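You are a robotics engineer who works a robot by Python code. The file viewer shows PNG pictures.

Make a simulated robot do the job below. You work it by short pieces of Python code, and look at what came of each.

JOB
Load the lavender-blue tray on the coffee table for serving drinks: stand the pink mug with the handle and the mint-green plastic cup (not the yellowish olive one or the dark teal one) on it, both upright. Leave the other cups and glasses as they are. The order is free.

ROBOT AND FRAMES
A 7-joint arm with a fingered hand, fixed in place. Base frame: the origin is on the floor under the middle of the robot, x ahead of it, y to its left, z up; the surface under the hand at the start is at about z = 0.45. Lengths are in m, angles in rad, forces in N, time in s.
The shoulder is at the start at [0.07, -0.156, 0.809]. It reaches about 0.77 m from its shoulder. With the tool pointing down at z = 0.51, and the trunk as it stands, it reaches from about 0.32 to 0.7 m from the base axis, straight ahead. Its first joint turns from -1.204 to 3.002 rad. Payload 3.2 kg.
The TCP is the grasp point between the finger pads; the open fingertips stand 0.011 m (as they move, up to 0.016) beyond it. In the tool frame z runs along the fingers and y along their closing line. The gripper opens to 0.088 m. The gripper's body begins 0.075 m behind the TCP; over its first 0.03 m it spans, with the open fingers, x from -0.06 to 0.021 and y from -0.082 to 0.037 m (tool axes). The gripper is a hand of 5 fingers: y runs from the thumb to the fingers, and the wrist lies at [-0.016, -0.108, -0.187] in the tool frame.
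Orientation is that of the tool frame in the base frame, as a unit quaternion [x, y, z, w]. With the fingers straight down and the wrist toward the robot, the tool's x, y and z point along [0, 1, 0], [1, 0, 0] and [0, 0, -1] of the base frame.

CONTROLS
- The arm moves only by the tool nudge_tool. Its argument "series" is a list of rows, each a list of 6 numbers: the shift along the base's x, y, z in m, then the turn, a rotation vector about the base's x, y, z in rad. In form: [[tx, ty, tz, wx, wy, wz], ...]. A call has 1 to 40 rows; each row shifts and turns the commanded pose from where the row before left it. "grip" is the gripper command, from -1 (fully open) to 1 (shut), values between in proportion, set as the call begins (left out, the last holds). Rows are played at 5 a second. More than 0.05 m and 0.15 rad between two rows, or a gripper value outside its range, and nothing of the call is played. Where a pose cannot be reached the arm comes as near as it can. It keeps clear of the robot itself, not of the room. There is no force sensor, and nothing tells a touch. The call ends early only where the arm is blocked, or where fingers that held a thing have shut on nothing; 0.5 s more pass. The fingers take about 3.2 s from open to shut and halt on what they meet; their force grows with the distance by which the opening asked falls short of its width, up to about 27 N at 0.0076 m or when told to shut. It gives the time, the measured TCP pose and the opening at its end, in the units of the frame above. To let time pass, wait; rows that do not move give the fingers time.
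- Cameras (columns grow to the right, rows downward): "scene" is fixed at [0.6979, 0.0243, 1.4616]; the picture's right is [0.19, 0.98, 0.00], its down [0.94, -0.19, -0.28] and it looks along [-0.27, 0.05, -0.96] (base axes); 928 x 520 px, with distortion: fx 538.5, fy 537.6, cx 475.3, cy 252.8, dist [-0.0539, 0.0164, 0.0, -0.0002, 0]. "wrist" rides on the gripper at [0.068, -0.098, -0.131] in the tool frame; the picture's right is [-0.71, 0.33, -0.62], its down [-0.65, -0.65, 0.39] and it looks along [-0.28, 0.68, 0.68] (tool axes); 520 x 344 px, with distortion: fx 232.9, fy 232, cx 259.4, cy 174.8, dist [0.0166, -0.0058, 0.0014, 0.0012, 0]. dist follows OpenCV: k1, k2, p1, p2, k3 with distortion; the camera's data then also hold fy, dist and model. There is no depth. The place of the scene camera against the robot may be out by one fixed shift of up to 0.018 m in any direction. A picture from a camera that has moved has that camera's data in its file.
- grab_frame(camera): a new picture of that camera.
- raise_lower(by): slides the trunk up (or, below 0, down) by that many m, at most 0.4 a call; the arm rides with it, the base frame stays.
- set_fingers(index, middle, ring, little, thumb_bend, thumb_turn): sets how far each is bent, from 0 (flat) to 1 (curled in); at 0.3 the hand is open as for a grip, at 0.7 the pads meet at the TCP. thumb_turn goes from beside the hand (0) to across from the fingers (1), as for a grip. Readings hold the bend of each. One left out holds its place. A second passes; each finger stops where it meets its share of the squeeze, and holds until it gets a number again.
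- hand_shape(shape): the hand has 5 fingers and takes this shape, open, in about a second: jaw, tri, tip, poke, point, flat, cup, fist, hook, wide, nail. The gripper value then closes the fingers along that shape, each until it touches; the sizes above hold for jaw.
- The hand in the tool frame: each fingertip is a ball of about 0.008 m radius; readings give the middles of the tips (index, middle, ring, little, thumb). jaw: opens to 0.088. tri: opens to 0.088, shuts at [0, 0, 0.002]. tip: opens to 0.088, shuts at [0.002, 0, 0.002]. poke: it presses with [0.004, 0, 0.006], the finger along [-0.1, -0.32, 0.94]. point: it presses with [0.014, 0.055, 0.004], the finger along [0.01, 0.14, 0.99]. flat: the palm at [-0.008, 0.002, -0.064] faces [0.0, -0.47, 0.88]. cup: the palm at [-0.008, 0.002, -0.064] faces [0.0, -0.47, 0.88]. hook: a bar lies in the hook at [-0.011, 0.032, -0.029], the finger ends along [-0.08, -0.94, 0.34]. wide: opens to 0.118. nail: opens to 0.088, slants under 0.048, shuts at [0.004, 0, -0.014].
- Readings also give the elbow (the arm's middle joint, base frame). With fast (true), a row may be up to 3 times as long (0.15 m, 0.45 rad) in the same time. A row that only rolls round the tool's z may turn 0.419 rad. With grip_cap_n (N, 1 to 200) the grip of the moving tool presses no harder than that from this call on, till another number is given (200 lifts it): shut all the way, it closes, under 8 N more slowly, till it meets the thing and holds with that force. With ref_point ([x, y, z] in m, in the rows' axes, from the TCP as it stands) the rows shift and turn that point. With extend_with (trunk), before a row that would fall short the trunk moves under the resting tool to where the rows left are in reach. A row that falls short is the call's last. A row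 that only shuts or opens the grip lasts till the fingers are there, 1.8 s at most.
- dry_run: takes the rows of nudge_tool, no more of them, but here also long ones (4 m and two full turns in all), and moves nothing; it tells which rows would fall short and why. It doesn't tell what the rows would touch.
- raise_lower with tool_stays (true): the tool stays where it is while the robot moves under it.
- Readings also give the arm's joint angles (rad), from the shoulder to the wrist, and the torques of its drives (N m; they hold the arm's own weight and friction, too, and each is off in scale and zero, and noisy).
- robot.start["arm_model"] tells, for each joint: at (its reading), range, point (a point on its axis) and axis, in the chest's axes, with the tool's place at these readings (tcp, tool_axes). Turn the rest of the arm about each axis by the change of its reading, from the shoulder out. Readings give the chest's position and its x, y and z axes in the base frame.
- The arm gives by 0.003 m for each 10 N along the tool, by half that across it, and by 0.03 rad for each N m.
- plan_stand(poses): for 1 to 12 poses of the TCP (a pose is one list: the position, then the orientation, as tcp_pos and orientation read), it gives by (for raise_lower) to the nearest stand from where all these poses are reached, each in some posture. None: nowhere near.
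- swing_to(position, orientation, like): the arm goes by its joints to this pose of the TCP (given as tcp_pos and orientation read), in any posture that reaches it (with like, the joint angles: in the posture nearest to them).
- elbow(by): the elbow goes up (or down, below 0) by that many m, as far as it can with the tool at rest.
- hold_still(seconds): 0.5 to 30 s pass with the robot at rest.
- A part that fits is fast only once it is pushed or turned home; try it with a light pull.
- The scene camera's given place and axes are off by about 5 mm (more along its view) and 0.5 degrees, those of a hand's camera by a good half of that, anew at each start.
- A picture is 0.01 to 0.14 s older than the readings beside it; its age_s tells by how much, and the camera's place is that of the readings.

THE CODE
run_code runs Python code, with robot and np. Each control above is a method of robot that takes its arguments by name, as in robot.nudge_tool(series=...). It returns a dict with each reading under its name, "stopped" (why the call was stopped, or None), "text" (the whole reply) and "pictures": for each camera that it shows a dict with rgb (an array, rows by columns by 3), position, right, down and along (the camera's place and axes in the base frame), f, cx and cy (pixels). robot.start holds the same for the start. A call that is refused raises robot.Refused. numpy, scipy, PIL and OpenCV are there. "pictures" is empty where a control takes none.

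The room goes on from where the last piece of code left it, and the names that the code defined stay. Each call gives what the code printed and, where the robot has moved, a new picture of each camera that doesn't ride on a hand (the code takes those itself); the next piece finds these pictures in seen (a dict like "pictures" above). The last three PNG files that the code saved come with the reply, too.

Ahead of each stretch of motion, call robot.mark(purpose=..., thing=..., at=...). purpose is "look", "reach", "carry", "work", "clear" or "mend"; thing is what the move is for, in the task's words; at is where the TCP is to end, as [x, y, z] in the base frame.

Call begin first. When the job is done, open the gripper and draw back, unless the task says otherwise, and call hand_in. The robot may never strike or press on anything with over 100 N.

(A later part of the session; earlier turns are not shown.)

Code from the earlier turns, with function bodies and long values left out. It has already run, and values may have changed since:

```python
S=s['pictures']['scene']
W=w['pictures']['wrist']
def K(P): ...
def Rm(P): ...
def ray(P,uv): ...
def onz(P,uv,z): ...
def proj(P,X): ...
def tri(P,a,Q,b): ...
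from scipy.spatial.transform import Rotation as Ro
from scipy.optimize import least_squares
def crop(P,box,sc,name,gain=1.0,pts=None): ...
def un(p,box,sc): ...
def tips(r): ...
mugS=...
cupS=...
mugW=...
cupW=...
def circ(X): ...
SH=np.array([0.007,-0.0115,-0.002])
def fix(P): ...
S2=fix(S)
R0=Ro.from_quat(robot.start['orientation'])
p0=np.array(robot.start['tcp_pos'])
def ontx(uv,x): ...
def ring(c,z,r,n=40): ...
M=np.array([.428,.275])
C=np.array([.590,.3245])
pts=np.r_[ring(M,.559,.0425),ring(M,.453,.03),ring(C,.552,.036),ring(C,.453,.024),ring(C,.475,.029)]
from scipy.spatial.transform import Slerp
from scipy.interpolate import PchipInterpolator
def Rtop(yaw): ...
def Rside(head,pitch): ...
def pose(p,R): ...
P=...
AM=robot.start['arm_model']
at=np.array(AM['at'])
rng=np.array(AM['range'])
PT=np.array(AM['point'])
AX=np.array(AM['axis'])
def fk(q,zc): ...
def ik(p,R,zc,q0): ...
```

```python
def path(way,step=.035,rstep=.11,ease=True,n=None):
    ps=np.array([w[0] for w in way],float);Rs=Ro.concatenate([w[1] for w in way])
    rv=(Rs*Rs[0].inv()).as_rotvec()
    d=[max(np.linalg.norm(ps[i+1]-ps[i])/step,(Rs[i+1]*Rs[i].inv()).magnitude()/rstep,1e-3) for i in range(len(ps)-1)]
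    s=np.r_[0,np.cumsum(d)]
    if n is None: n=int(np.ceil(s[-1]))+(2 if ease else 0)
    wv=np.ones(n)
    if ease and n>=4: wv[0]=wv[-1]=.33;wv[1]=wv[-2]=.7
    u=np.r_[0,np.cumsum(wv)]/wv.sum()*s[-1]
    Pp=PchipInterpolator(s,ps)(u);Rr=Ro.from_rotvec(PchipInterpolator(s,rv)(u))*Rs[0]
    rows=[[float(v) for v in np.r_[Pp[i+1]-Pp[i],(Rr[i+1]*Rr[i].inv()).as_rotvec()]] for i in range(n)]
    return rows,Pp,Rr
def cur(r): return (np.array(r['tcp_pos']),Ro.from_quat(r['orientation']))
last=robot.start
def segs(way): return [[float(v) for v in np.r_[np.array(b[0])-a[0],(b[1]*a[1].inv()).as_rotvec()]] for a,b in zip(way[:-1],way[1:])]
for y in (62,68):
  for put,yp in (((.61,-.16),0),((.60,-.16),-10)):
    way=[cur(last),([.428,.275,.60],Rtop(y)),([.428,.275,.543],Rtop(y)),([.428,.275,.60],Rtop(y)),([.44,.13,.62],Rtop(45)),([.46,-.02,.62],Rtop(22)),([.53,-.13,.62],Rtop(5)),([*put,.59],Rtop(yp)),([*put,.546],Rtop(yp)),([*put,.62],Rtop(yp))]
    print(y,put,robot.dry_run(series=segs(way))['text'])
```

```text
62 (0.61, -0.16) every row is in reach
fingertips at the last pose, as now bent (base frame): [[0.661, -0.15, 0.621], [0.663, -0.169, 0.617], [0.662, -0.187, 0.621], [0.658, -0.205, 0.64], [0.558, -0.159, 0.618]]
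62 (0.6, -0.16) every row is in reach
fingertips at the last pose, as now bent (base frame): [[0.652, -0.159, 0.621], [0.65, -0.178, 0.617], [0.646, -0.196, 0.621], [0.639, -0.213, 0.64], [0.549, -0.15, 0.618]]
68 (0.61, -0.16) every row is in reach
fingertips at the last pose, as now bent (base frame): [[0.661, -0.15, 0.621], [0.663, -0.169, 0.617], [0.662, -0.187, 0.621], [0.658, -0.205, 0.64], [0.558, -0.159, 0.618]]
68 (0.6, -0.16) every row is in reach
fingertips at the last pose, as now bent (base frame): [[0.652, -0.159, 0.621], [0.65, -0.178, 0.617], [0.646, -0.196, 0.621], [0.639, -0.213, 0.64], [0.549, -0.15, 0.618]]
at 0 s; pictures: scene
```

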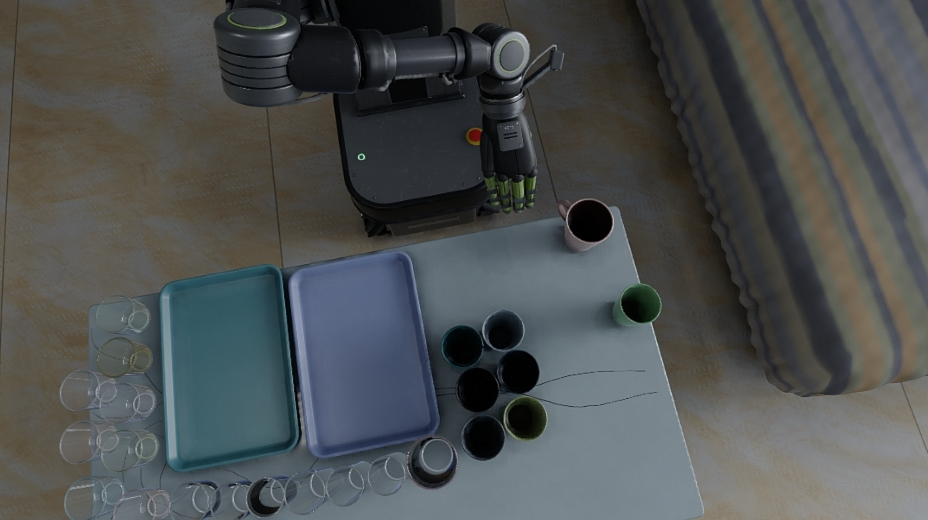

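```python
YM=66
robot.mark(purpose='reach',thing='pink mug',at=[.427,.2755,.541])
last=robot.hand_shape(shape='wide')
rows,_,_=path([cur(last),([.415,.255,.625],Rtop(55)),([.427,.2755,.59],Rtop(YM))])
last=robot.nudge_tool(series=rows);print(last['text'])
W1=robot.grab_frame(camera='wrist')['pictures']['wrist'];S1=fix(robot.grab_frame(camera='scene')['pictures']['scene'])
pts=np.r_[ring(M,.559,.0425),ring(M,.453,.027),ring(C,.552,.036),tips(last)]
crop(W1,(120,100,380,344),4,'a.png',1.8,proj(W1,pts));crop(S1,(520,150,700,350),5,'b.png',1.6,proj(S1,pts))
```

```text
t: 4.5
tcp_pos: [0.4275, 0.2762, 0.5898]
orientation: [0.207, 0.978, -0.001, 0.002]
gripper_width: 0.1177
shape: wide
bend: [0.19, 0.21, 0.19, 0.07, 0.0, 0.96]
fingertips: [[0.0091, 0.0647, -0.0102], [-0.0099, 0.0664, -0.0058], [-0.0281, 0.0658, -0.0096], [-0.0491, 0.0597, -0.0306], [-0.001, -0.0682, -0.0037]]
joint angles: [1.721, -0.061, 1.312, 1.361, 1.569, 0.724, -2.805]
joint torques: [11.9, 1.83, 7.42, -0.81, -0.29, -0.76, 0.18]
elbow: [0.3163, -0.1137, 0.8402]
joints allow a turn about the tool's z of: [0.873, 0.0]
trunk travel left (down, up): [-0.434, 0.406]
chest position: [-0.0006, -0.001, 0.8086]
chest axes: [[1.0, 0.0, -0.0008], [0.0, 1.0, 0.0], [0.0008, 0.0, 1.0]]
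at 4 s; pictures: scene, a.png, b.png
```

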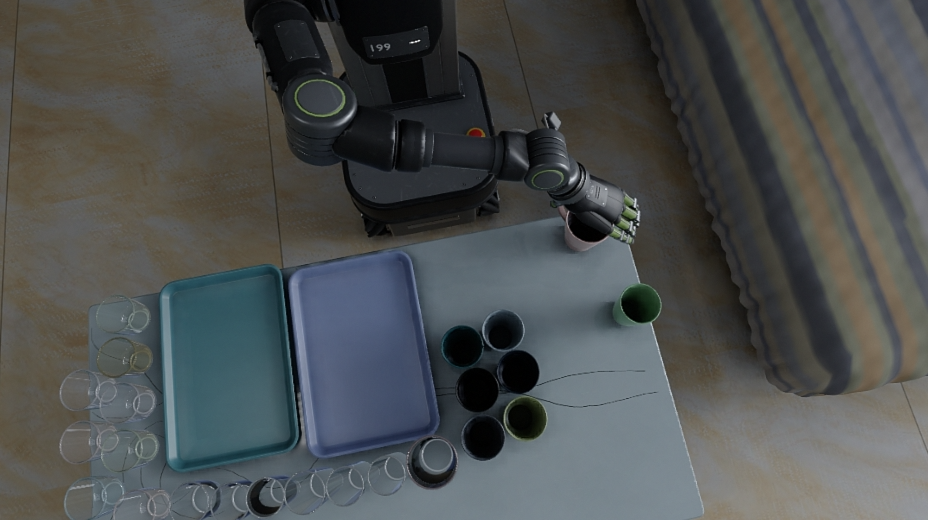

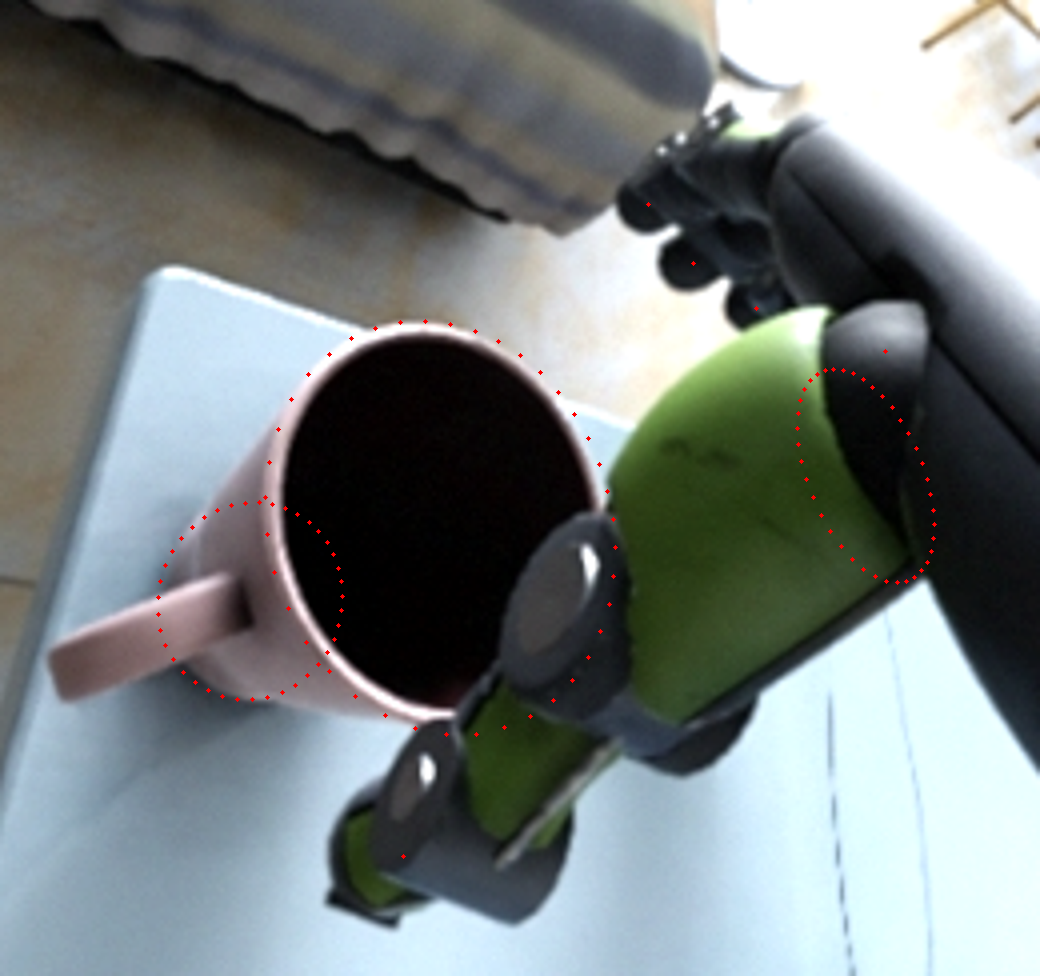

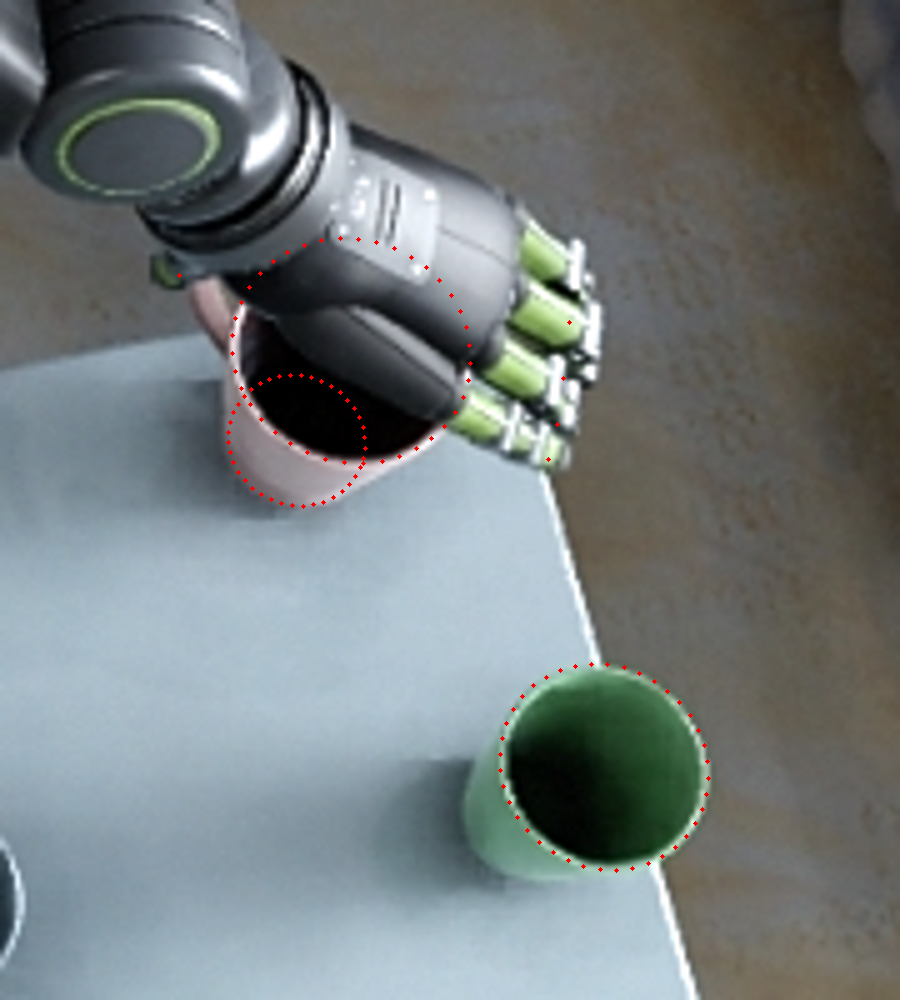

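```python
rows,_,_=path([cur(last),([.427,.2755,.542],Rtop(YM))],step=.018)
last=robot.nudge_tool(series=rows);print(last['tcp_pos'],last['stopped'])
def g(wd): return 1-2*wd/.118
last=robot.nudge_tool(series=[[0]*6],grip=g(.072),grip_cap_n=16);print(last['text'])
W2=robot.grab_frame(camera='wrist')['pictures']['wrist'];S1=fix(robot.grab_frame(camera='scene')['pictures']['scene'])
GM=last
pts=np.r_[ring(M,.559,.0425),ring(M,.453,.027),tips(last)]
crop(W2,(120,100,380,344),4,'a.png',1.8,proj(W2,pts));crop(S1,(520,150,700,350),5,'b.png',1.6,proj(S1,pts))
```

```text
[0.4269, 0.2761, 0.5416] None
t: 7.8
tcp_pos: [0.4275, 0.2767, 0.5426]
orientation: [0.207, 0.978, 0.004, -0.004]
gripper_width: 0.08
shape: wide
bend: [0.34, 0.38, 0.42, 0.43, 0.34, 0.98]
fingertips: [[0.0096, 0.047, -0.0013], [-0.0101, 0.0431, 0.0037], [-0.0288, 0.0397, 0.0006], [-0.0441, 0.0371, -0.0156], [-0.0001, -0.0485, 0.0027]]
joint angles: [1.639, -0.08, 1.241, 1.332, 1.504, 0.634, -2.78]
joint torques: [10.98, 1.47, 6.87, -0.68, -0.35, -0.61, 0.12]
elbow: [0.3176, -0.1109, 0.8187]
joints allow a turn about the tool's z of: [0.873, 0.0]
trunk travel left (down, up): [-0.434, 0.406]
chest position: [-0.0006, -0.001, 0.8086]
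chest axes: [[1.0, 0.0, -0.0008], [0.0, 1.0, 0.0], [0.0008, 0.0, 1.0]]
at 8 s; pictures: scene, a.png, b.png
```

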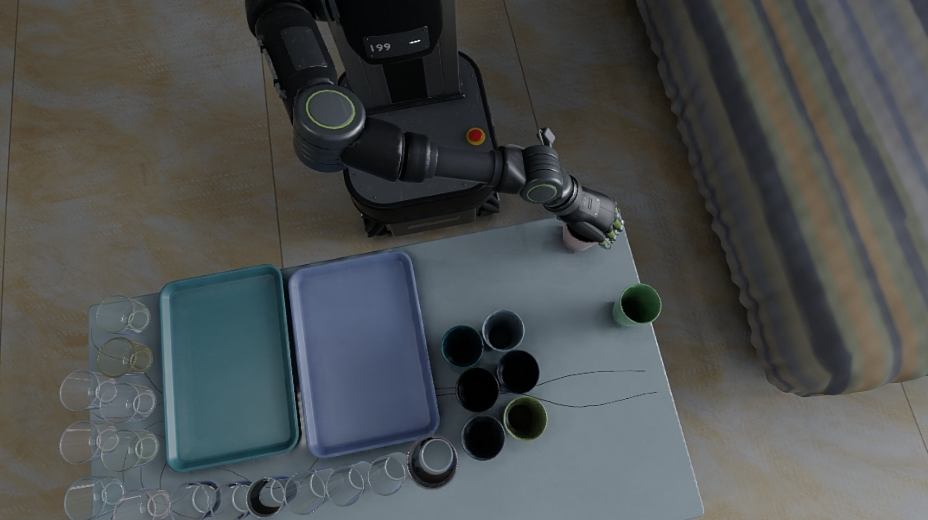

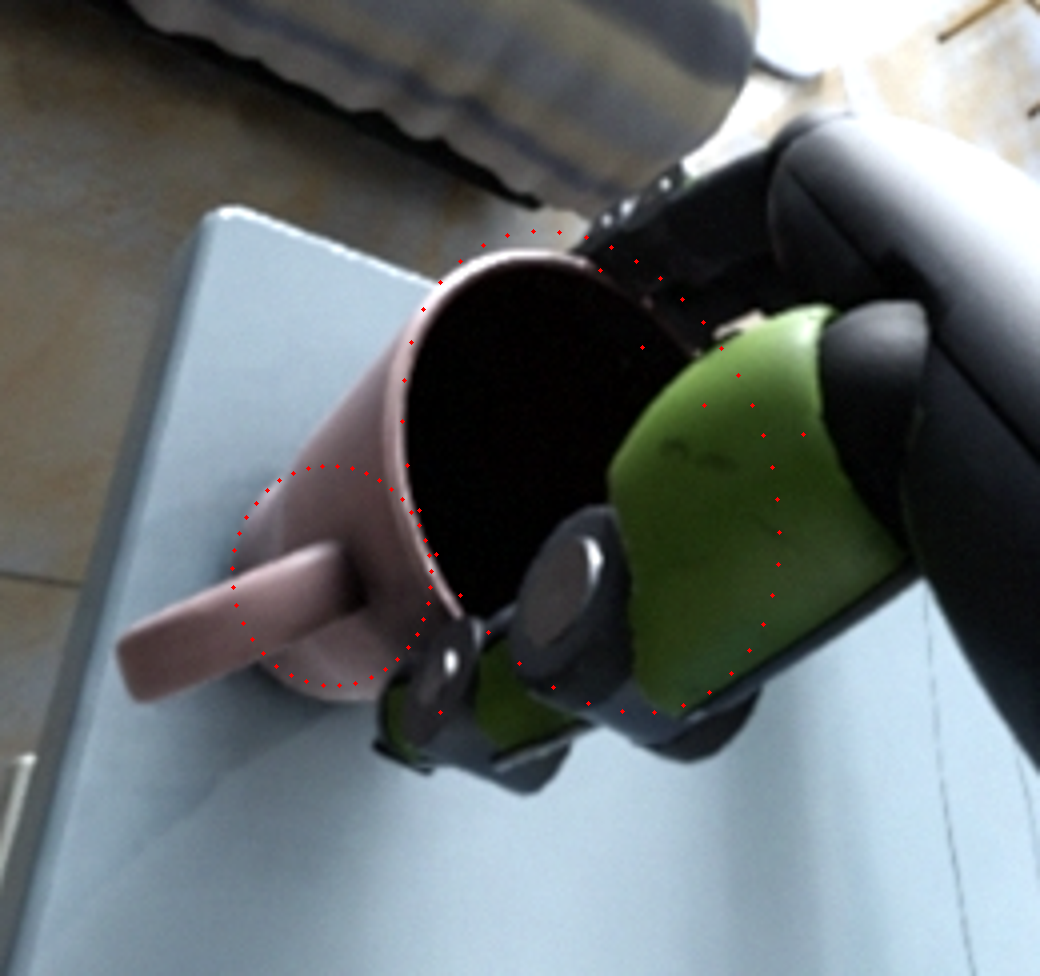

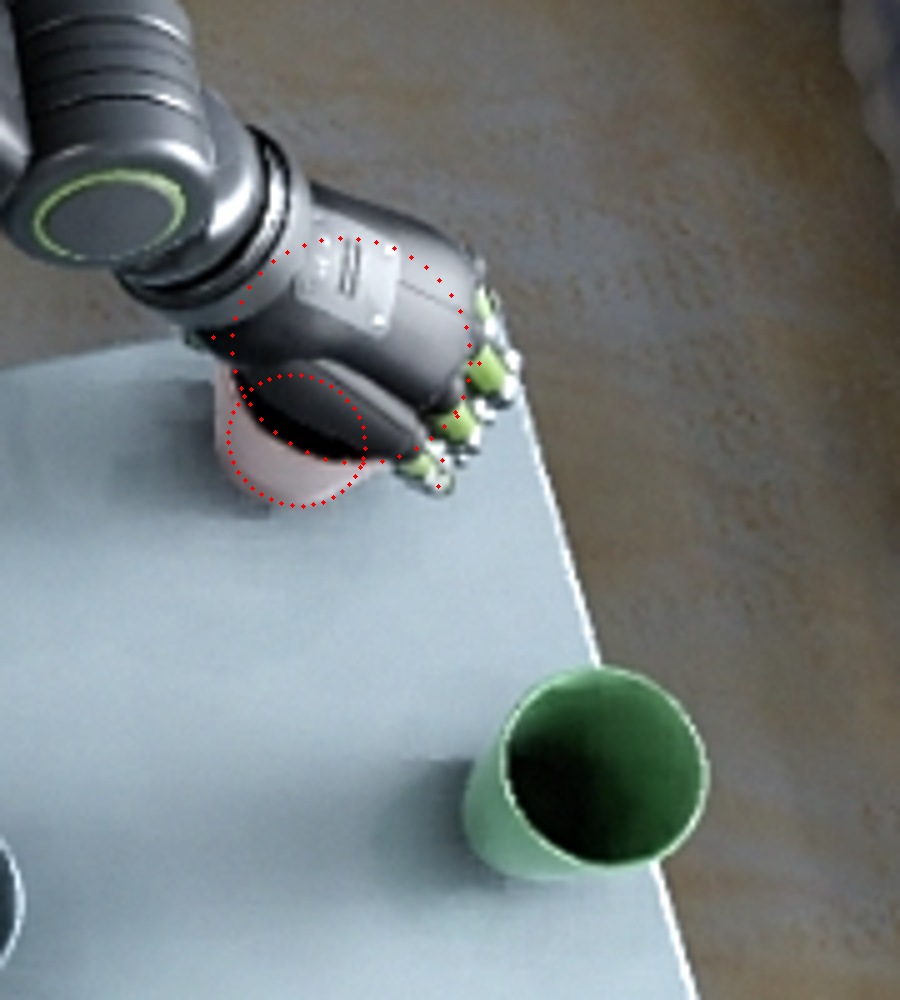

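```python
robot.mark(purpose='carry',thing='pink mug',at=[.61,-.16,.545])
rows=[[0,0,.006,0,0,0],[0,-.001,.014,0,0,0],[.001,-.004,.018,0,0,0],[.001,-.005,.012,0,0,0]]
last=robot.nudge_tool(series=rows);print(last['text'])
W3=robot.grab_frame(camera='wrist')['pictures']['wrist']
crop(W3,(120,100,380,344),4,'a.png',1.8,proj(W2,pts))
```

```text
t: 9.1
tcp_pos: [0.4299, 0.2657, 0.5923]
orientation: [0.208, 0.978, 0.004, -0.004]
gripper_width: 0.0802
shape: wide
bend: [0.35, 0.38, 0.43, 0.44, 0.34, 0.98]
fingertips: [[0.0091, 0.0474, -0.0002], [-0.0101, 0.0431, 0.0037], [-0.0283, 0.0386, 0.0004], [-0.0443, 0.0357, -0.0153], [-0.0007, -0.0487, 0.002]]
joint angles: [1.728, -0.009, 1.318, 1.408, 1.574, 0.717, -2.81]
joint torques: [11.46, 0.85, 7.98, -1.28, -0.19, -0.81, 0.1]
elbow: [0.3166, -0.1268, 0.8399]
joints allow a turn about the tool's z of: [1.047, 0.0]
trunk travel left (down, up): [-0.434, 0.406]
chest position: [-0.0005, -0.001, 0.8086]
chest axes: [[1.0, 0.0, -0.001], [0.0, 1.0, 0.0], [0.001, 0.0, 1.0]]
at 9 s; pictures: scene, a.png
```

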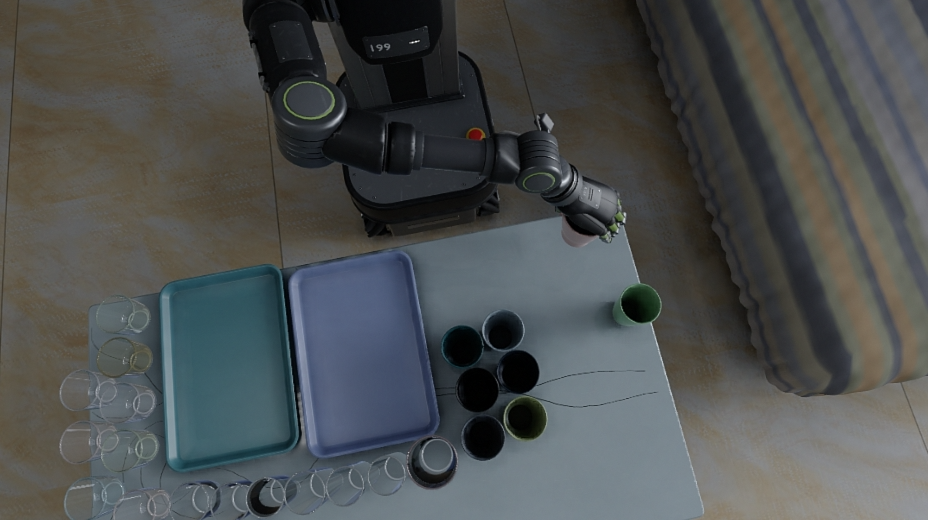

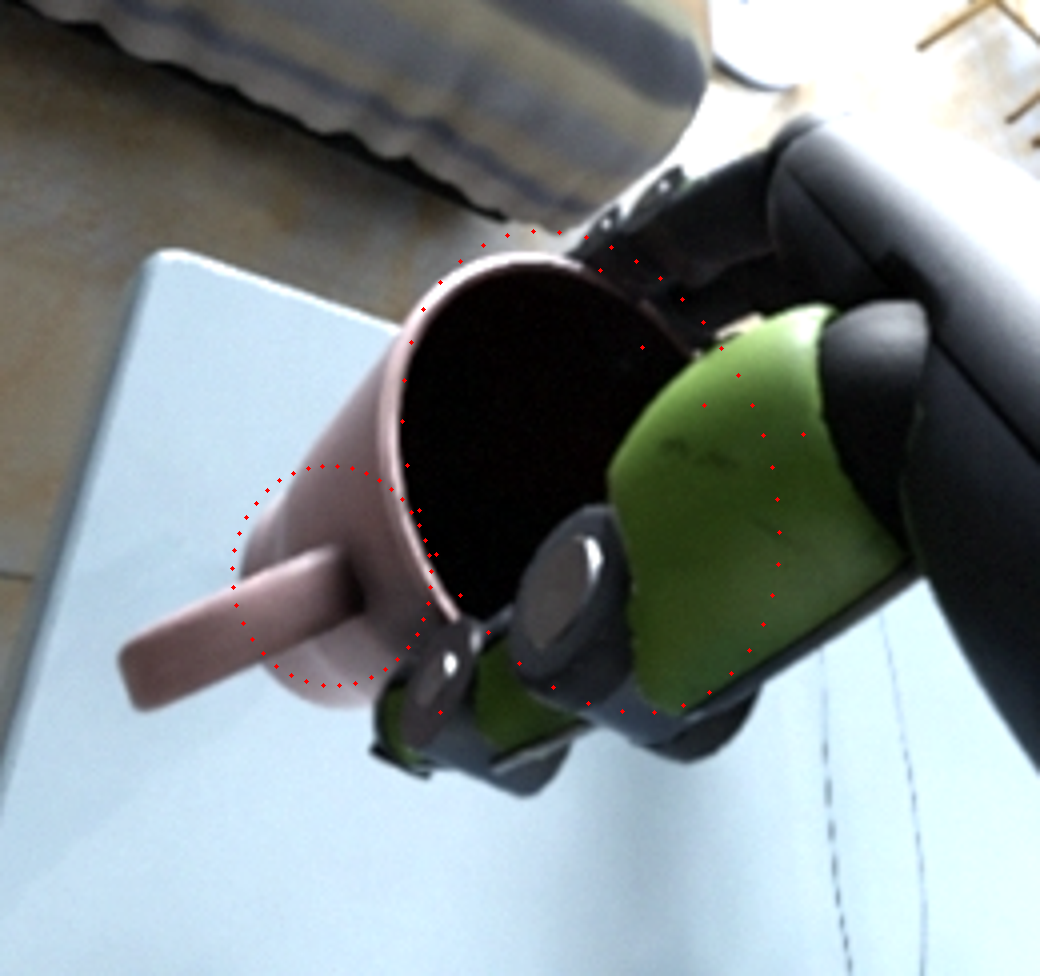

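```python
way=[cur(last),([.445,.13,.615],Rtop(45)),([.46,-.02,.615],Rtop(22)),([.525,-.13,.61],Rtop(5)),([.603,-.16,.585],Rtop(0)),([.61,-.16,.557],Rtop(0))]
rows,Pp,_=path(way,step=.032)
print(len(rows),min(np.linalg.norm(Pp[:,:2]-c,axis=1).min() for c in([.601,.011],[.59,.083])))
d=robot.dry_run(series=rows)['text'];print(d)
if d.startswith('every'):
    last=robot.nudge_tool(series=rows);print(last['text'])
    W4=robot.grab_frame(camera='wrist')['pictures']['wrist']
    crop(W4,(120,100,380,344),4,'a.png',1.8,proj(W2,pts));crop(W4,(0,0,520,344),2,'b.png',1.5)
```

```text
19 0.14073751640378485
every row is in reach
fingertips at the last pose, as now bent (base frame): [[0.657, -0.151, 0.556], [0.653, -0.17, 0.553], [0.648, -0.188, 0.556], [0.646, -0.204, 0.572], [0.561, -0.16, 0.555]]
t: 13.4
tcp_pos: [0.6102, -0.1608, 0.5555]
orientation: [0.708, 0.706, -0.004, -0.001]
gripper_width: 0.0801
shape: wide
bend: [0.34, 0.38, 0.43, 0.44, 0.34, 0.98]
fingertips: [[0.009, 0.0469, -0.0014], [-0.0101, 0.0431, 0.0037], [-0.0283, 0.0386, 0.0004], [-0.0443, 0.0357, -0.0153], [-0.0007, -0.0487, 0.002]]
joint angles: [1.85, 0.81, 0.988, 1.534, 1.241, 0.744, -2.196]
joint torques: [13.52, -0.38, 7.47, -1.07, -0.68, -0.58, 0.19]
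elbow: [0.2562, -0.3185, 0.8453]
joints allow a turn about the tool's z of: [1.571, -0.349]
trunk travel left (down, up): [-0.434, 0.406]
chest position: [0.0023, -0.0012, 0.8081]
chest axes: [[1.0, 0.0, -0.0012], [0.0, 1.0, 0.0013], [0.0012, -0.0013, 1.0]]
at 13 s; pictures: scene, a.png, b.png
```

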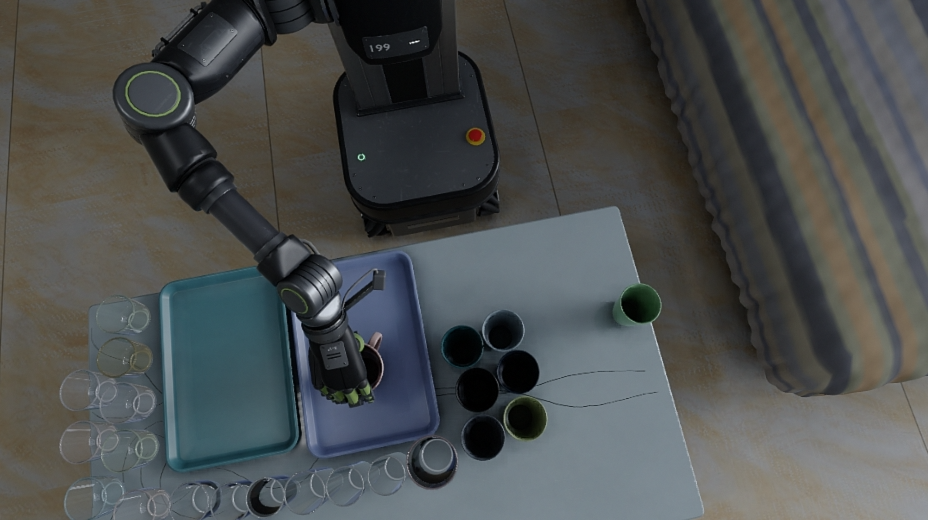

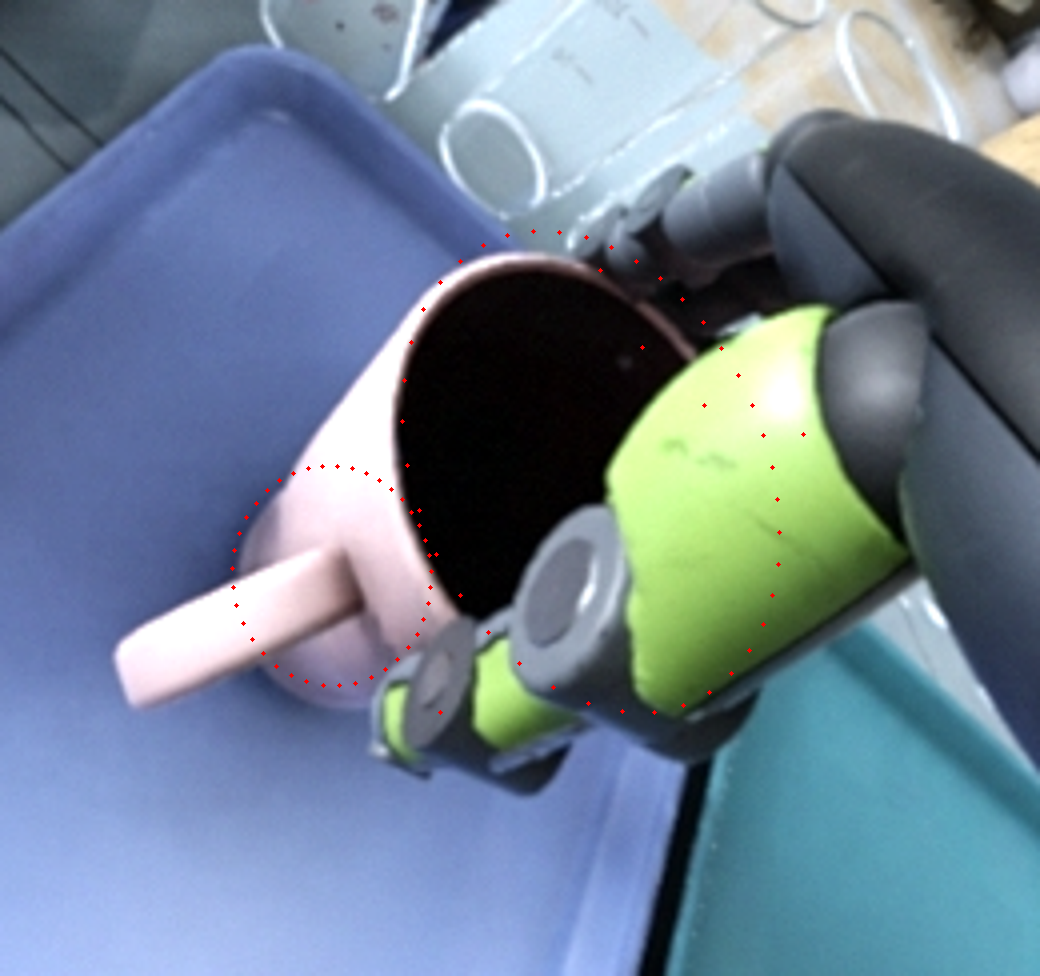

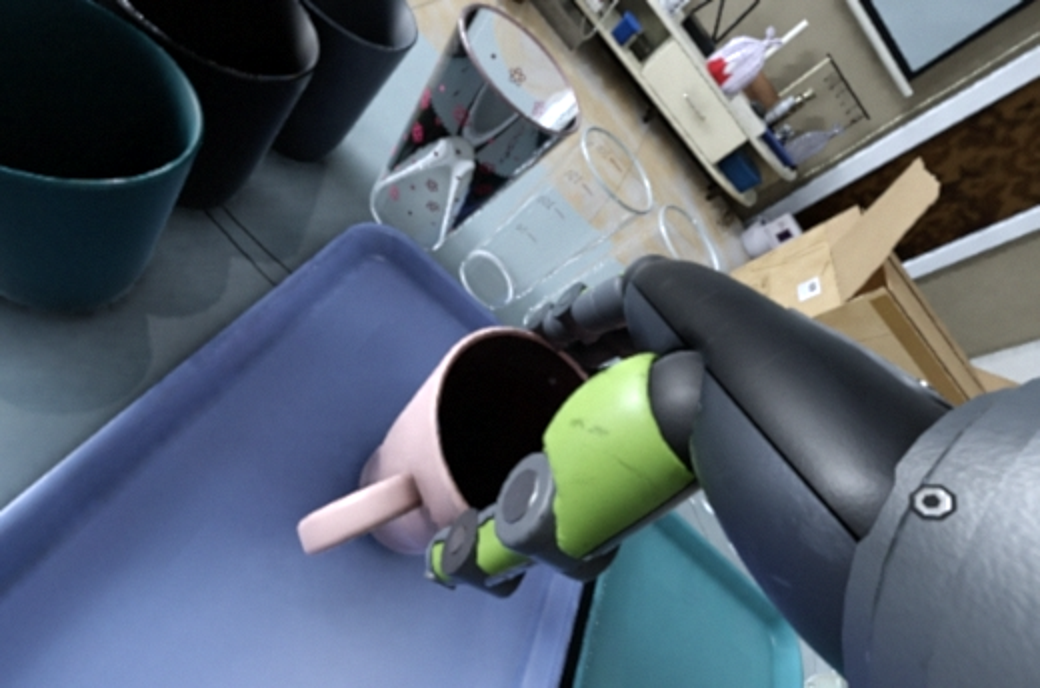

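```python
print(tri(S2,un((635,778),(270,230),4),W4,un((272,116),(120,100),4)))
last=robot.nudge_tool(series=[[0,0,-.004,0,0,0],[0,0,-.004,0,0,0],[0,0,-.002,0,0,0],[0,0,-.0015,0,0,0]]);print(last['text'])
W5=robot.grab_frame(camera='wrist')['pictures']['wrist']
crop(W5,(120,100,380,344),4,'a.png',1.8,proj(W2,pts))
```

```text
(array([ 0.7166, -0.0751,  0.4563]), array([ 0.7161, -0.0726,  0.4561]))
t: 14.4
tcp_pos: [0.6095, -0.1605, 0.5463]
orientation: [0.707, 0.707, -0.003, 0.0]
gripper_width: 0.079
shape: wide
bend: [0.32, 0.38, 0.42, 0.44, 0.34, 0.99]
fingertips: [[0.0091, 0.048, -0.0014], [-0.0101, 0.0431, 0.0037], [-0.0277, 0.0397, 0.0], [-0.0443, 0.0357, -0.0153], [-0.0009, -0.0477, 0.0024]]
joint angles: [1.833, 0.805, 0.979, 1.525, 1.22, 0.723, -2.178]
joint torques: [11.46, -1.38, 6.44, -1.22, -0.52, -0.49, 0.18]
elbow: [0.2553, -0.3184, 0.8445]
joints allow a turn about the tool's z of: [1.571, -0.349]
trunk travel left (down, up): [-0.434, 0.406]
chest position: [0.0021, -0.0012, 0.8081]
chest axes: [[1.0, 0.0, -0.0009], [0.0, 1.0, 0.0013], [0.0009, -0.0013, 1.0]]
at 14 s; pictures: scene, a.png
```

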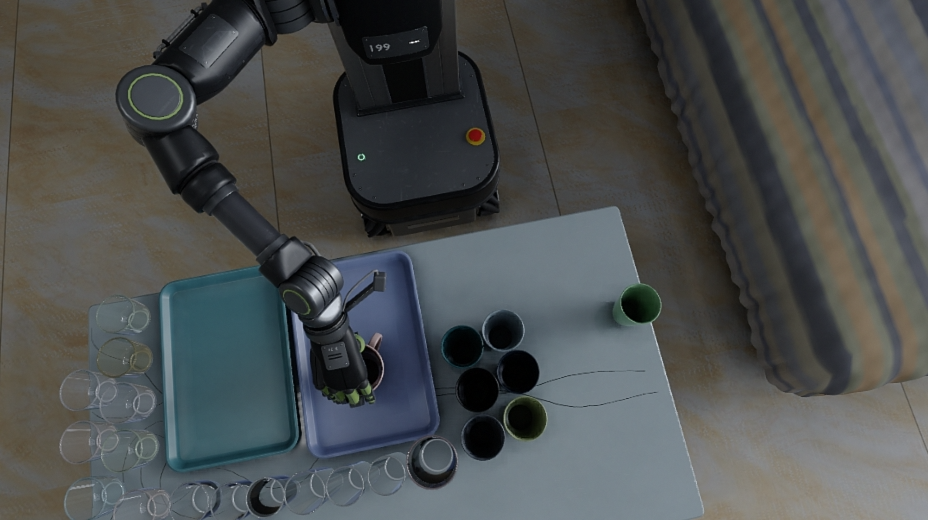

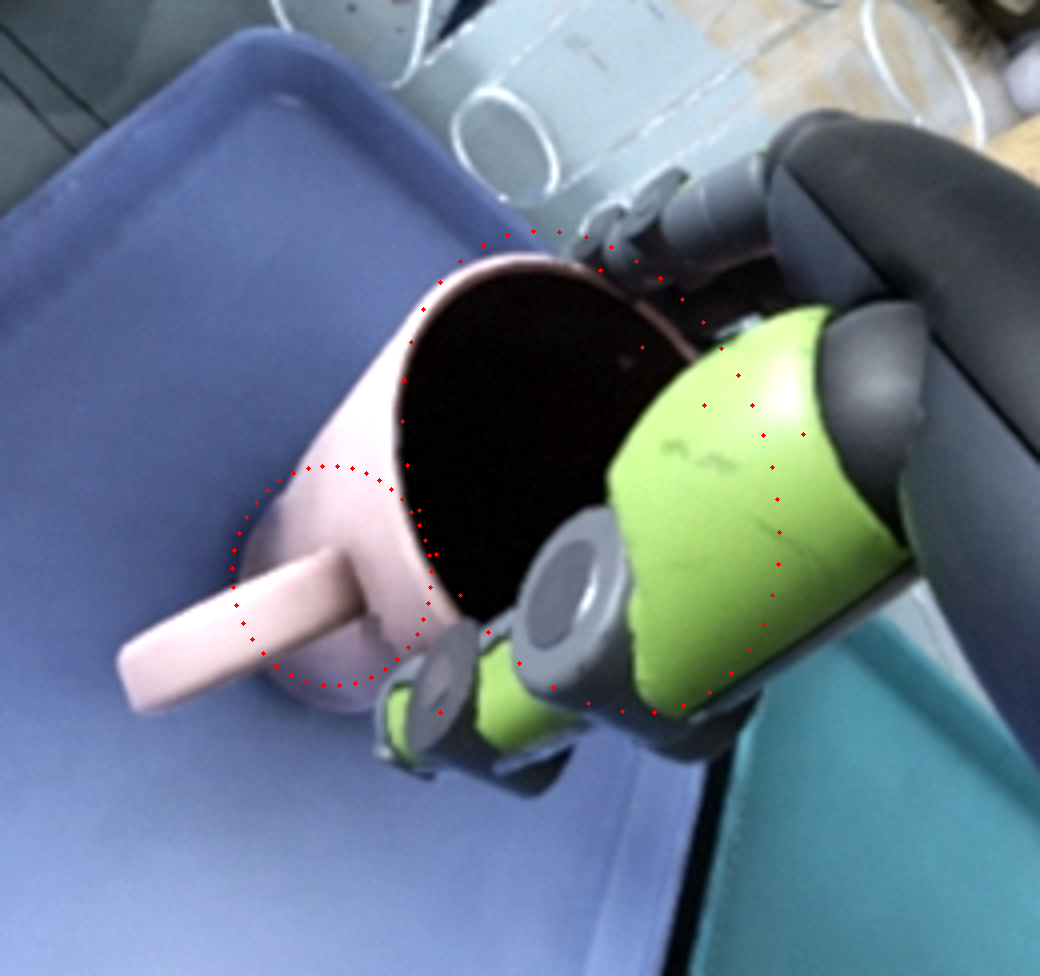

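```python
for hd,pt in((72,30),(78,30),(75,25)):
  for dz in (.08,.11,.14,.17):
    Rg=Rside(hd,pt);zg=Rg.apply([0,0,1]);G=np.array([*C,.522])+[0,0,dz]+.003*zg
    way=[cur(last),([.605,-.158,.61],Rtop(0)),([.56,0,.66],Slerp([0,1],Ro.concatenate([Rtop(0),Rg]))(.4)),(G-.08*zg,Rg),(G,Rg),(G+[-.01,-.015,.05],Rg),([.47,.12,.60+dz],Rside(65,pt)),([.465,-.08,.60+dz],Rside(55,pt)),([.475,-.19,.57+dz],Rside(50,pt)),([.475,-.19,.525+dz],Rside(50,pt)),([.43,-.24,.58+dz],Rside(50,pt))]
    print(hd,pt,dz,robot.dry_run(series=segs(way))['text'].split('fingertips')[0])
```

```text
72 30 0.08 would fall short: row 7, 8 (row 7: joint 4 at its end (1 is at the shoulder); short by 0.071 m and 0.07 rad; another posture of the arm reaches the last pose; with extend_with the robot looks for a place from which the rows are in reach)

72 30 0.11 would fall short: row 7, 8, 9, 10 (row 7: joint 4 at its end (1 is at the shoulder); short by 0.081 m and 0.07 rad; the last pose is in reach with the trunk moved by 0.05 m; with extend_with the robot looks for a place from which the rows are in reach)

72 30 0.14 would fall short: row 7, 8, 9, 10 (row 7: joint 4 at its end (1 is at the shoulder); short by 0.084 m and 0.07 rad; the last pose is in reach with the trunk moved by 0.05 m; with extend_with the robot looks for a place from which the rows are in reach)

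72 30 0.17 would fall short: row 7, 8, 9, 10 (row 7: joint 4 at its end (1 is at the shoulder); short by 0.071 m and 0.07 rad; the last pose is in reach with the trunk moved by -0.05 m; with extend_with the robot looks for a place from which the rows are in reach)

78 30 0.08 would fall short: row 7, 8 (row 7: joint 4 at its end (1 is at the shoulder); short by 0.071 m and 0.07 rad; another posture of the arm reaches the last pose; with extend_with the robot looks for a place from which the rows are in reach)

78 30 0.11 would fall short: row 7, 8, 9, 10 (row 7: joint 4 at its end (1 is at the shoulder); short by 0.081 m and 0.07 rad; the last pose is in reach with the trunk moved by 0.05 m; with extend_with the robot looks for a place from which the rows are in reach)

78 30 0.14 would fall short: row 7, 8, 9, 10 (row 7: joint 4 at its end (1 is at the shoulder); short by 0.084 m and 0.07 rad; the last pose is in reach with the trunk moved by 0.05 m; with extend_with the robot looks for a place from which the rows are in reach)

78 30 0.17 would fall short: row 7, 8, 9, 10 (row 7: joint 4 at its end (1 is at the shoulder); short by 0.071 m and 0.07 rad; the last pose is in reach with the trunk moved by -0.05 m; with extend_with the robot looks for a place from which the rows are in reach)

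75 25 0.08 would fall short: row 7, 8 (row 7: joint 4 at its end (1 is at the shoulder); short by 0.071 m and 0.07 rad; another posture of the arm reaches the last pose; with extend_with the robot looks for a place from which the rows are in reach)

75 25 0.11 would fall short: row 7, 8, 9, 10 (row 7: joint 4 at its end (1 is at the shoulder); short by 0.09 m and 0.087 rad; another posture of the arm reaches the last pose; with extend_with the robot looks for a place from which the rows are in reach)

75 25 0.14 would fall short: row 7, 8, 9, 10 (row 7: joint 4 at its end (1 is at the shoulder); short by 0.099 m and 0.087 rad; the last pose is in reach with the trunk moved by 0.05 m; with extend_with the robot looks for a place from which the rows are in reach)

75 25 0.17 would fall short: row 7, 8, 9, 10 (row 7: joint 4 at its end (1 is at the shoulder); short by 0.094 m and 0.087 rad; the last pose is in reach with the trunk moved by -0.05 m; with extend_with the robot looks for a place from which the rows are in reach)
at 14 s; pictures: scene
```

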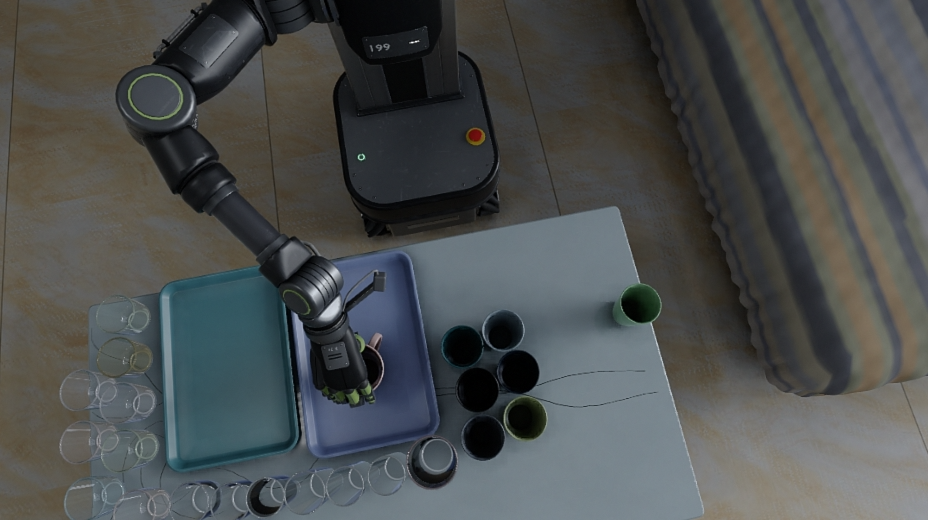

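```python
for hd,pt,h2 in((78,30,78),(80,30,85),(82,30,82),(80,35,80)):
  for dz in (.06,.08,.10,.13):
    Rg=Rside(hd,pt);zg=Rg.apply([0,0,1]);G=np.array([*C,.522])+[0,0,dz]+.003*zg;R2=Rside(h2,pt)
    way=[cur(last),([.605,-.158,.61],Rtop(0)),([.56,0,.66],Slerp([0,1],Ro.concatenate([Rtop(0),Rg]))(.4)),(G-.08*zg,Rg),(G,Rg),(G+[-.01,-.015,.05],Rg),([.535,.13,.655+dz],R2),([.505,-.04,.655+dz],R2),([.48,-.2,.57+dz],R2),([.48,-.2,.525+dz],R2),([.465,-.28,.60+dz],R2)]
    print(hd,pt,h2,dz,robot.dry_run(series=segs(way))['text'].split('fingertips')[0])
```

```text
78 30 78 0.06 every row is in reach

78 30 78 0.08 every row is in reach

78 30 78 0.1 every row is in reach

78 30 78 0.13 every row is in reach

80 30 85 0.06 every row is in reach

80 30 85 0.08 every row is in reach

80 30 85 0.1 every row is in reach

80 30 85 0.13 every row is in reach

82 30 82 0.06 every row is in reach

82 30 82 0.08 every row is in reach

82 30 82 0.1 every row is in reach

82 30 82 0.13 every row is in reach

80 35 80 0.06 every row is in reach

80 35 80 0.08 every row is in reach

80 35 80 0.1 every row is in reach

80 35 80 0.13 every row is in reach
at 14 s; pictures: scene
```

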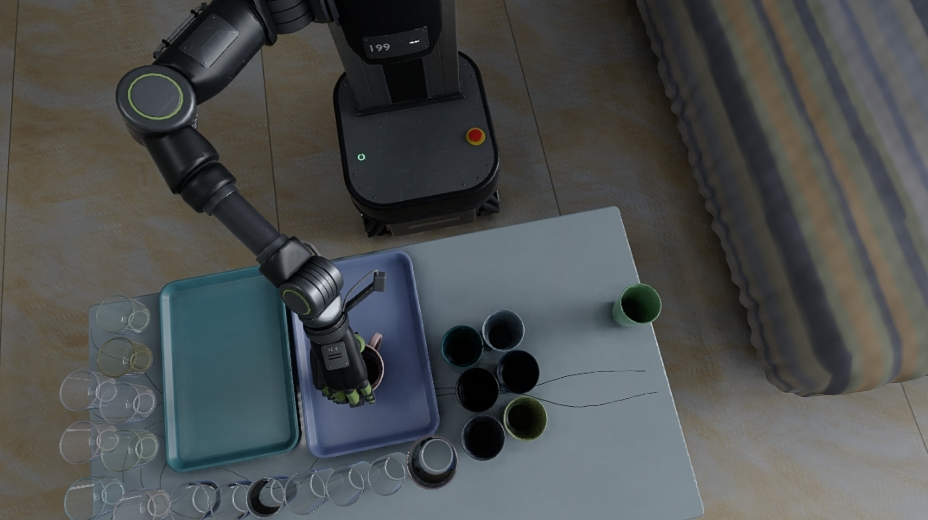

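```python
Rg=Rside(78,30);zg=Rg.apply([0,0,1]);G=np.array([*C,.523])+.002*zg;DZ=.08
robot.mark(purpose='clear',thing='pink mug',at=[.608,-.16,.60])
last=robot.nudge_tool(series=[[0]*6],grip=-1);print(last['tcp_pos'],last['gripper_width'])
last=robot.nudge_tool(series=[[-.001,0,.01,0,0,0],[0,0,.022,0,0,0],[0,0,.022,0,0,0]]);print(last['tcp_pos'],last['stopped'])
robot.mark(purpose='reach',thing='mint-green plastic cup',at=[float(v) for v in G])
sl=Slerp([0,1],Ro.concatenate([Rtop(0),Rg]))
way=[cur(last),([.597,-.08,.635],sl(.18)),([.58,.10,.645],sl(.62)),(G-.07*zg+[0,0,DZ],Rg)]
rows,Pp,_=path(way,step=.04)
d=robot.dry_run(series=rows)['text'];print(d)
if d.startswith('every'):
    last=robot.nudge_tool(series=rows);print(last['text'])
    W6=robot.grab_frame(camera='wrist')['pictures']['wrist']
    pts=np.r_[ring(C,.552,.036),ring(C,.453,.022),tips(last)]
    crop(W6,(0,0,520,344),2,'b.png',1.5,proj(W6,pts))
```

```text
[0.6094, -0.1609, 0.5446] 0.1176
[0.6093, -0.1598, 0.5981] None
every row is in reach
fingertips at the last pose, as now bent (base frame): [[0.639, 0.248, 0.651], [0.64, 0.243, 0.632], [0.637, 0.23, 0.619], [0.625, 0.204, 0.611], [0.51, 0.277, 0.639]]
t: 20.1
tcp_pos: [0.5769, 0.2668, 0.6386]
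orientation: [0.675, 0.543, 0.389, -0.315]
gripper_width: 0.1179
shape: wide
bend: [0.2, 0.21, 0.19, 0.07, 0.0, 0.97]
fingertips: [[0.0085, 0.0643, -0.0105], [-0.0101, 0.0661, -0.0061], [-0.0286, 0.0657, -0.0104], [-0.0491, 0.0598, -0.0296], [-0.0003, -0.068, -0.0041]]
joint angles: [1.435, 0.094, 1.443, 1.337, 0.37, 0.639, -0.62]
joint torques: [13.19, -0.76, 7.62, 0.96, -0.94, -0.22, 0.08]
elbow: [0.3172, -0.1509, 0.7703]
joints allow a turn about the tool's z of: [1.222, -0.698]
trunk travel left (down, up): [-0.434, 0.406]
chest position: [0.0015, -0.0007, 0.8084]
chest axes: [[1.0, 0.0, -0.001], [0.0, 1.0, 0.0003], [0.001, -0.0003, 1.0]]
at 20 s; pictures: scene, b.png
```

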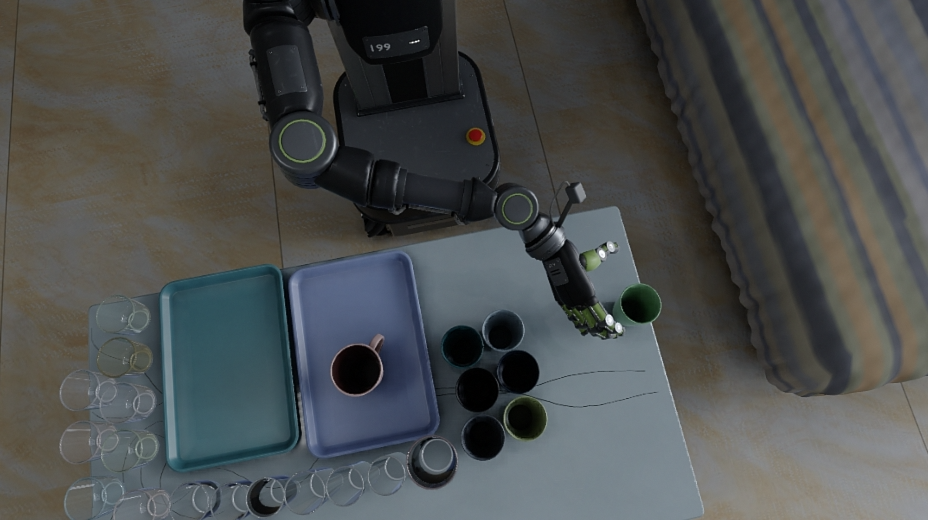

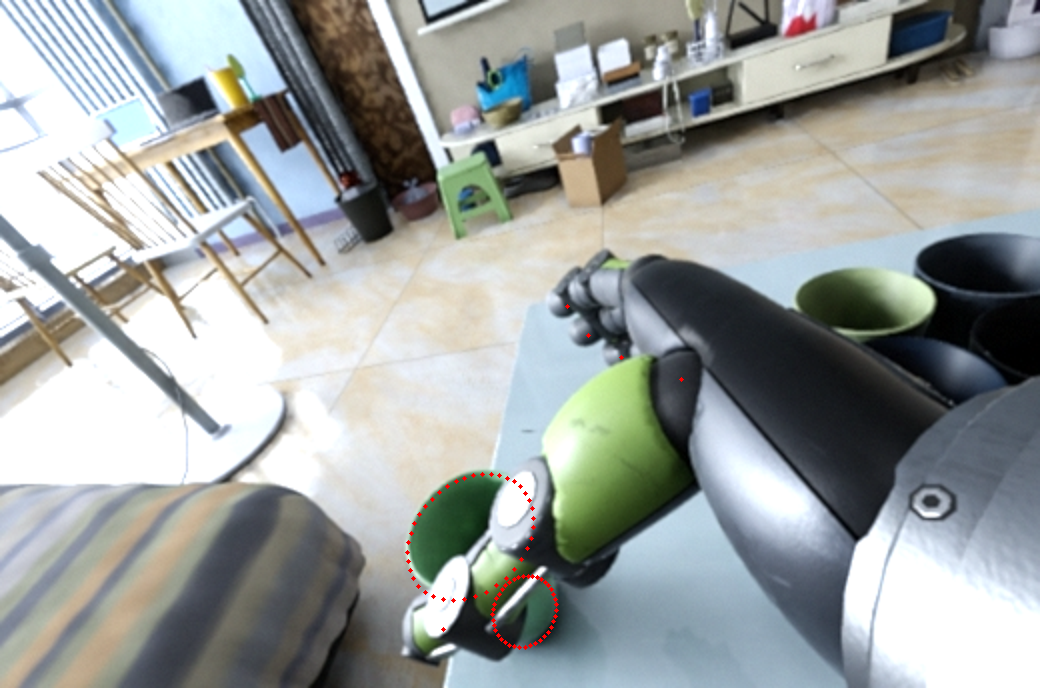

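```python
G=G+.0015*Rg.apply([0,1,0])
last=robot.raise_lower(by=-DZ);print(last['tcp_pos'],last['stopped'])
rows,Pp,_=path([cur(last),(G,Rg)],step=.02)
d=robot.dry_run(series=rows)['text'];print(d)
if d.startswith('every') and not last['stopped']:
    last=robot.nudge_tool(series=rows);print(last['text'])
    W7=robot.grab_frame(camera='wrist')['pictures']['wrist'];S1=fix(robot.grab_frame(camera='scene')['pictures']['scene'])
    pts=np.r_[ring(C,.552,.036),ring(C,.453,.022),tips(last)]
    crop(W7,(120,100,380,344),4,'a.png',1.5,proj(W7,pts));crop(S1,(520,200,700,380),5,'b.png',1.6,proj(S1,pts))
```

```text
[0.5774, 0.2669, 0.5592] None
every row is in reach
fingertips at the last pose, as now bent (base frame): [[0.653, 0.307, 0.535], [0.654, 0.302, 0.516], [0.652, 0.29, 0.502], [0.64, 0.264, 0.494], [0.524, 0.336, 0.523]]
t: 23.2
tcp_pos: [0.5917, 0.3252, 0.5219]
orientation: [0.672, 0.547, 0.387, -0.316]
gripper_width: 0.1179
shape: wide
bend: [0.2, 0.21, 0.19, 0.07, 0.0, 0.97]
fingertips: [[0.0085, 0.0643, -0.0105], [-0.0101, 0.0661, -0.0061], [-0.0286, 0.0657, -0.0104], [-0.0491, 0.0598, -0.0296], [-0.0003, -0.068, -0.0041]]
joint angles: [1.358, -0.229, 1.396, 0.869, 0.374, 0.485, -0.635]
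joint torques: [12.43, -1.07, 5.82, 1.01, -0.8, -0.22, 0.09]
elbow: [0.2988, -0.0728, 0.6725]
joints allow a turn about the tool's z of: [0.524, -0.349]
trunk travel left (down, up): [-0.354, 0.486]
chest position: [0.0013, -0.0003, 0.7278]
chest axes: [[1.0, 0.0, -0.001], [0.0, 1.0, -0.0001], [0.001, 0.0001, 1.0]]
at 23 s; pictures: scene, a.png, b.png
```

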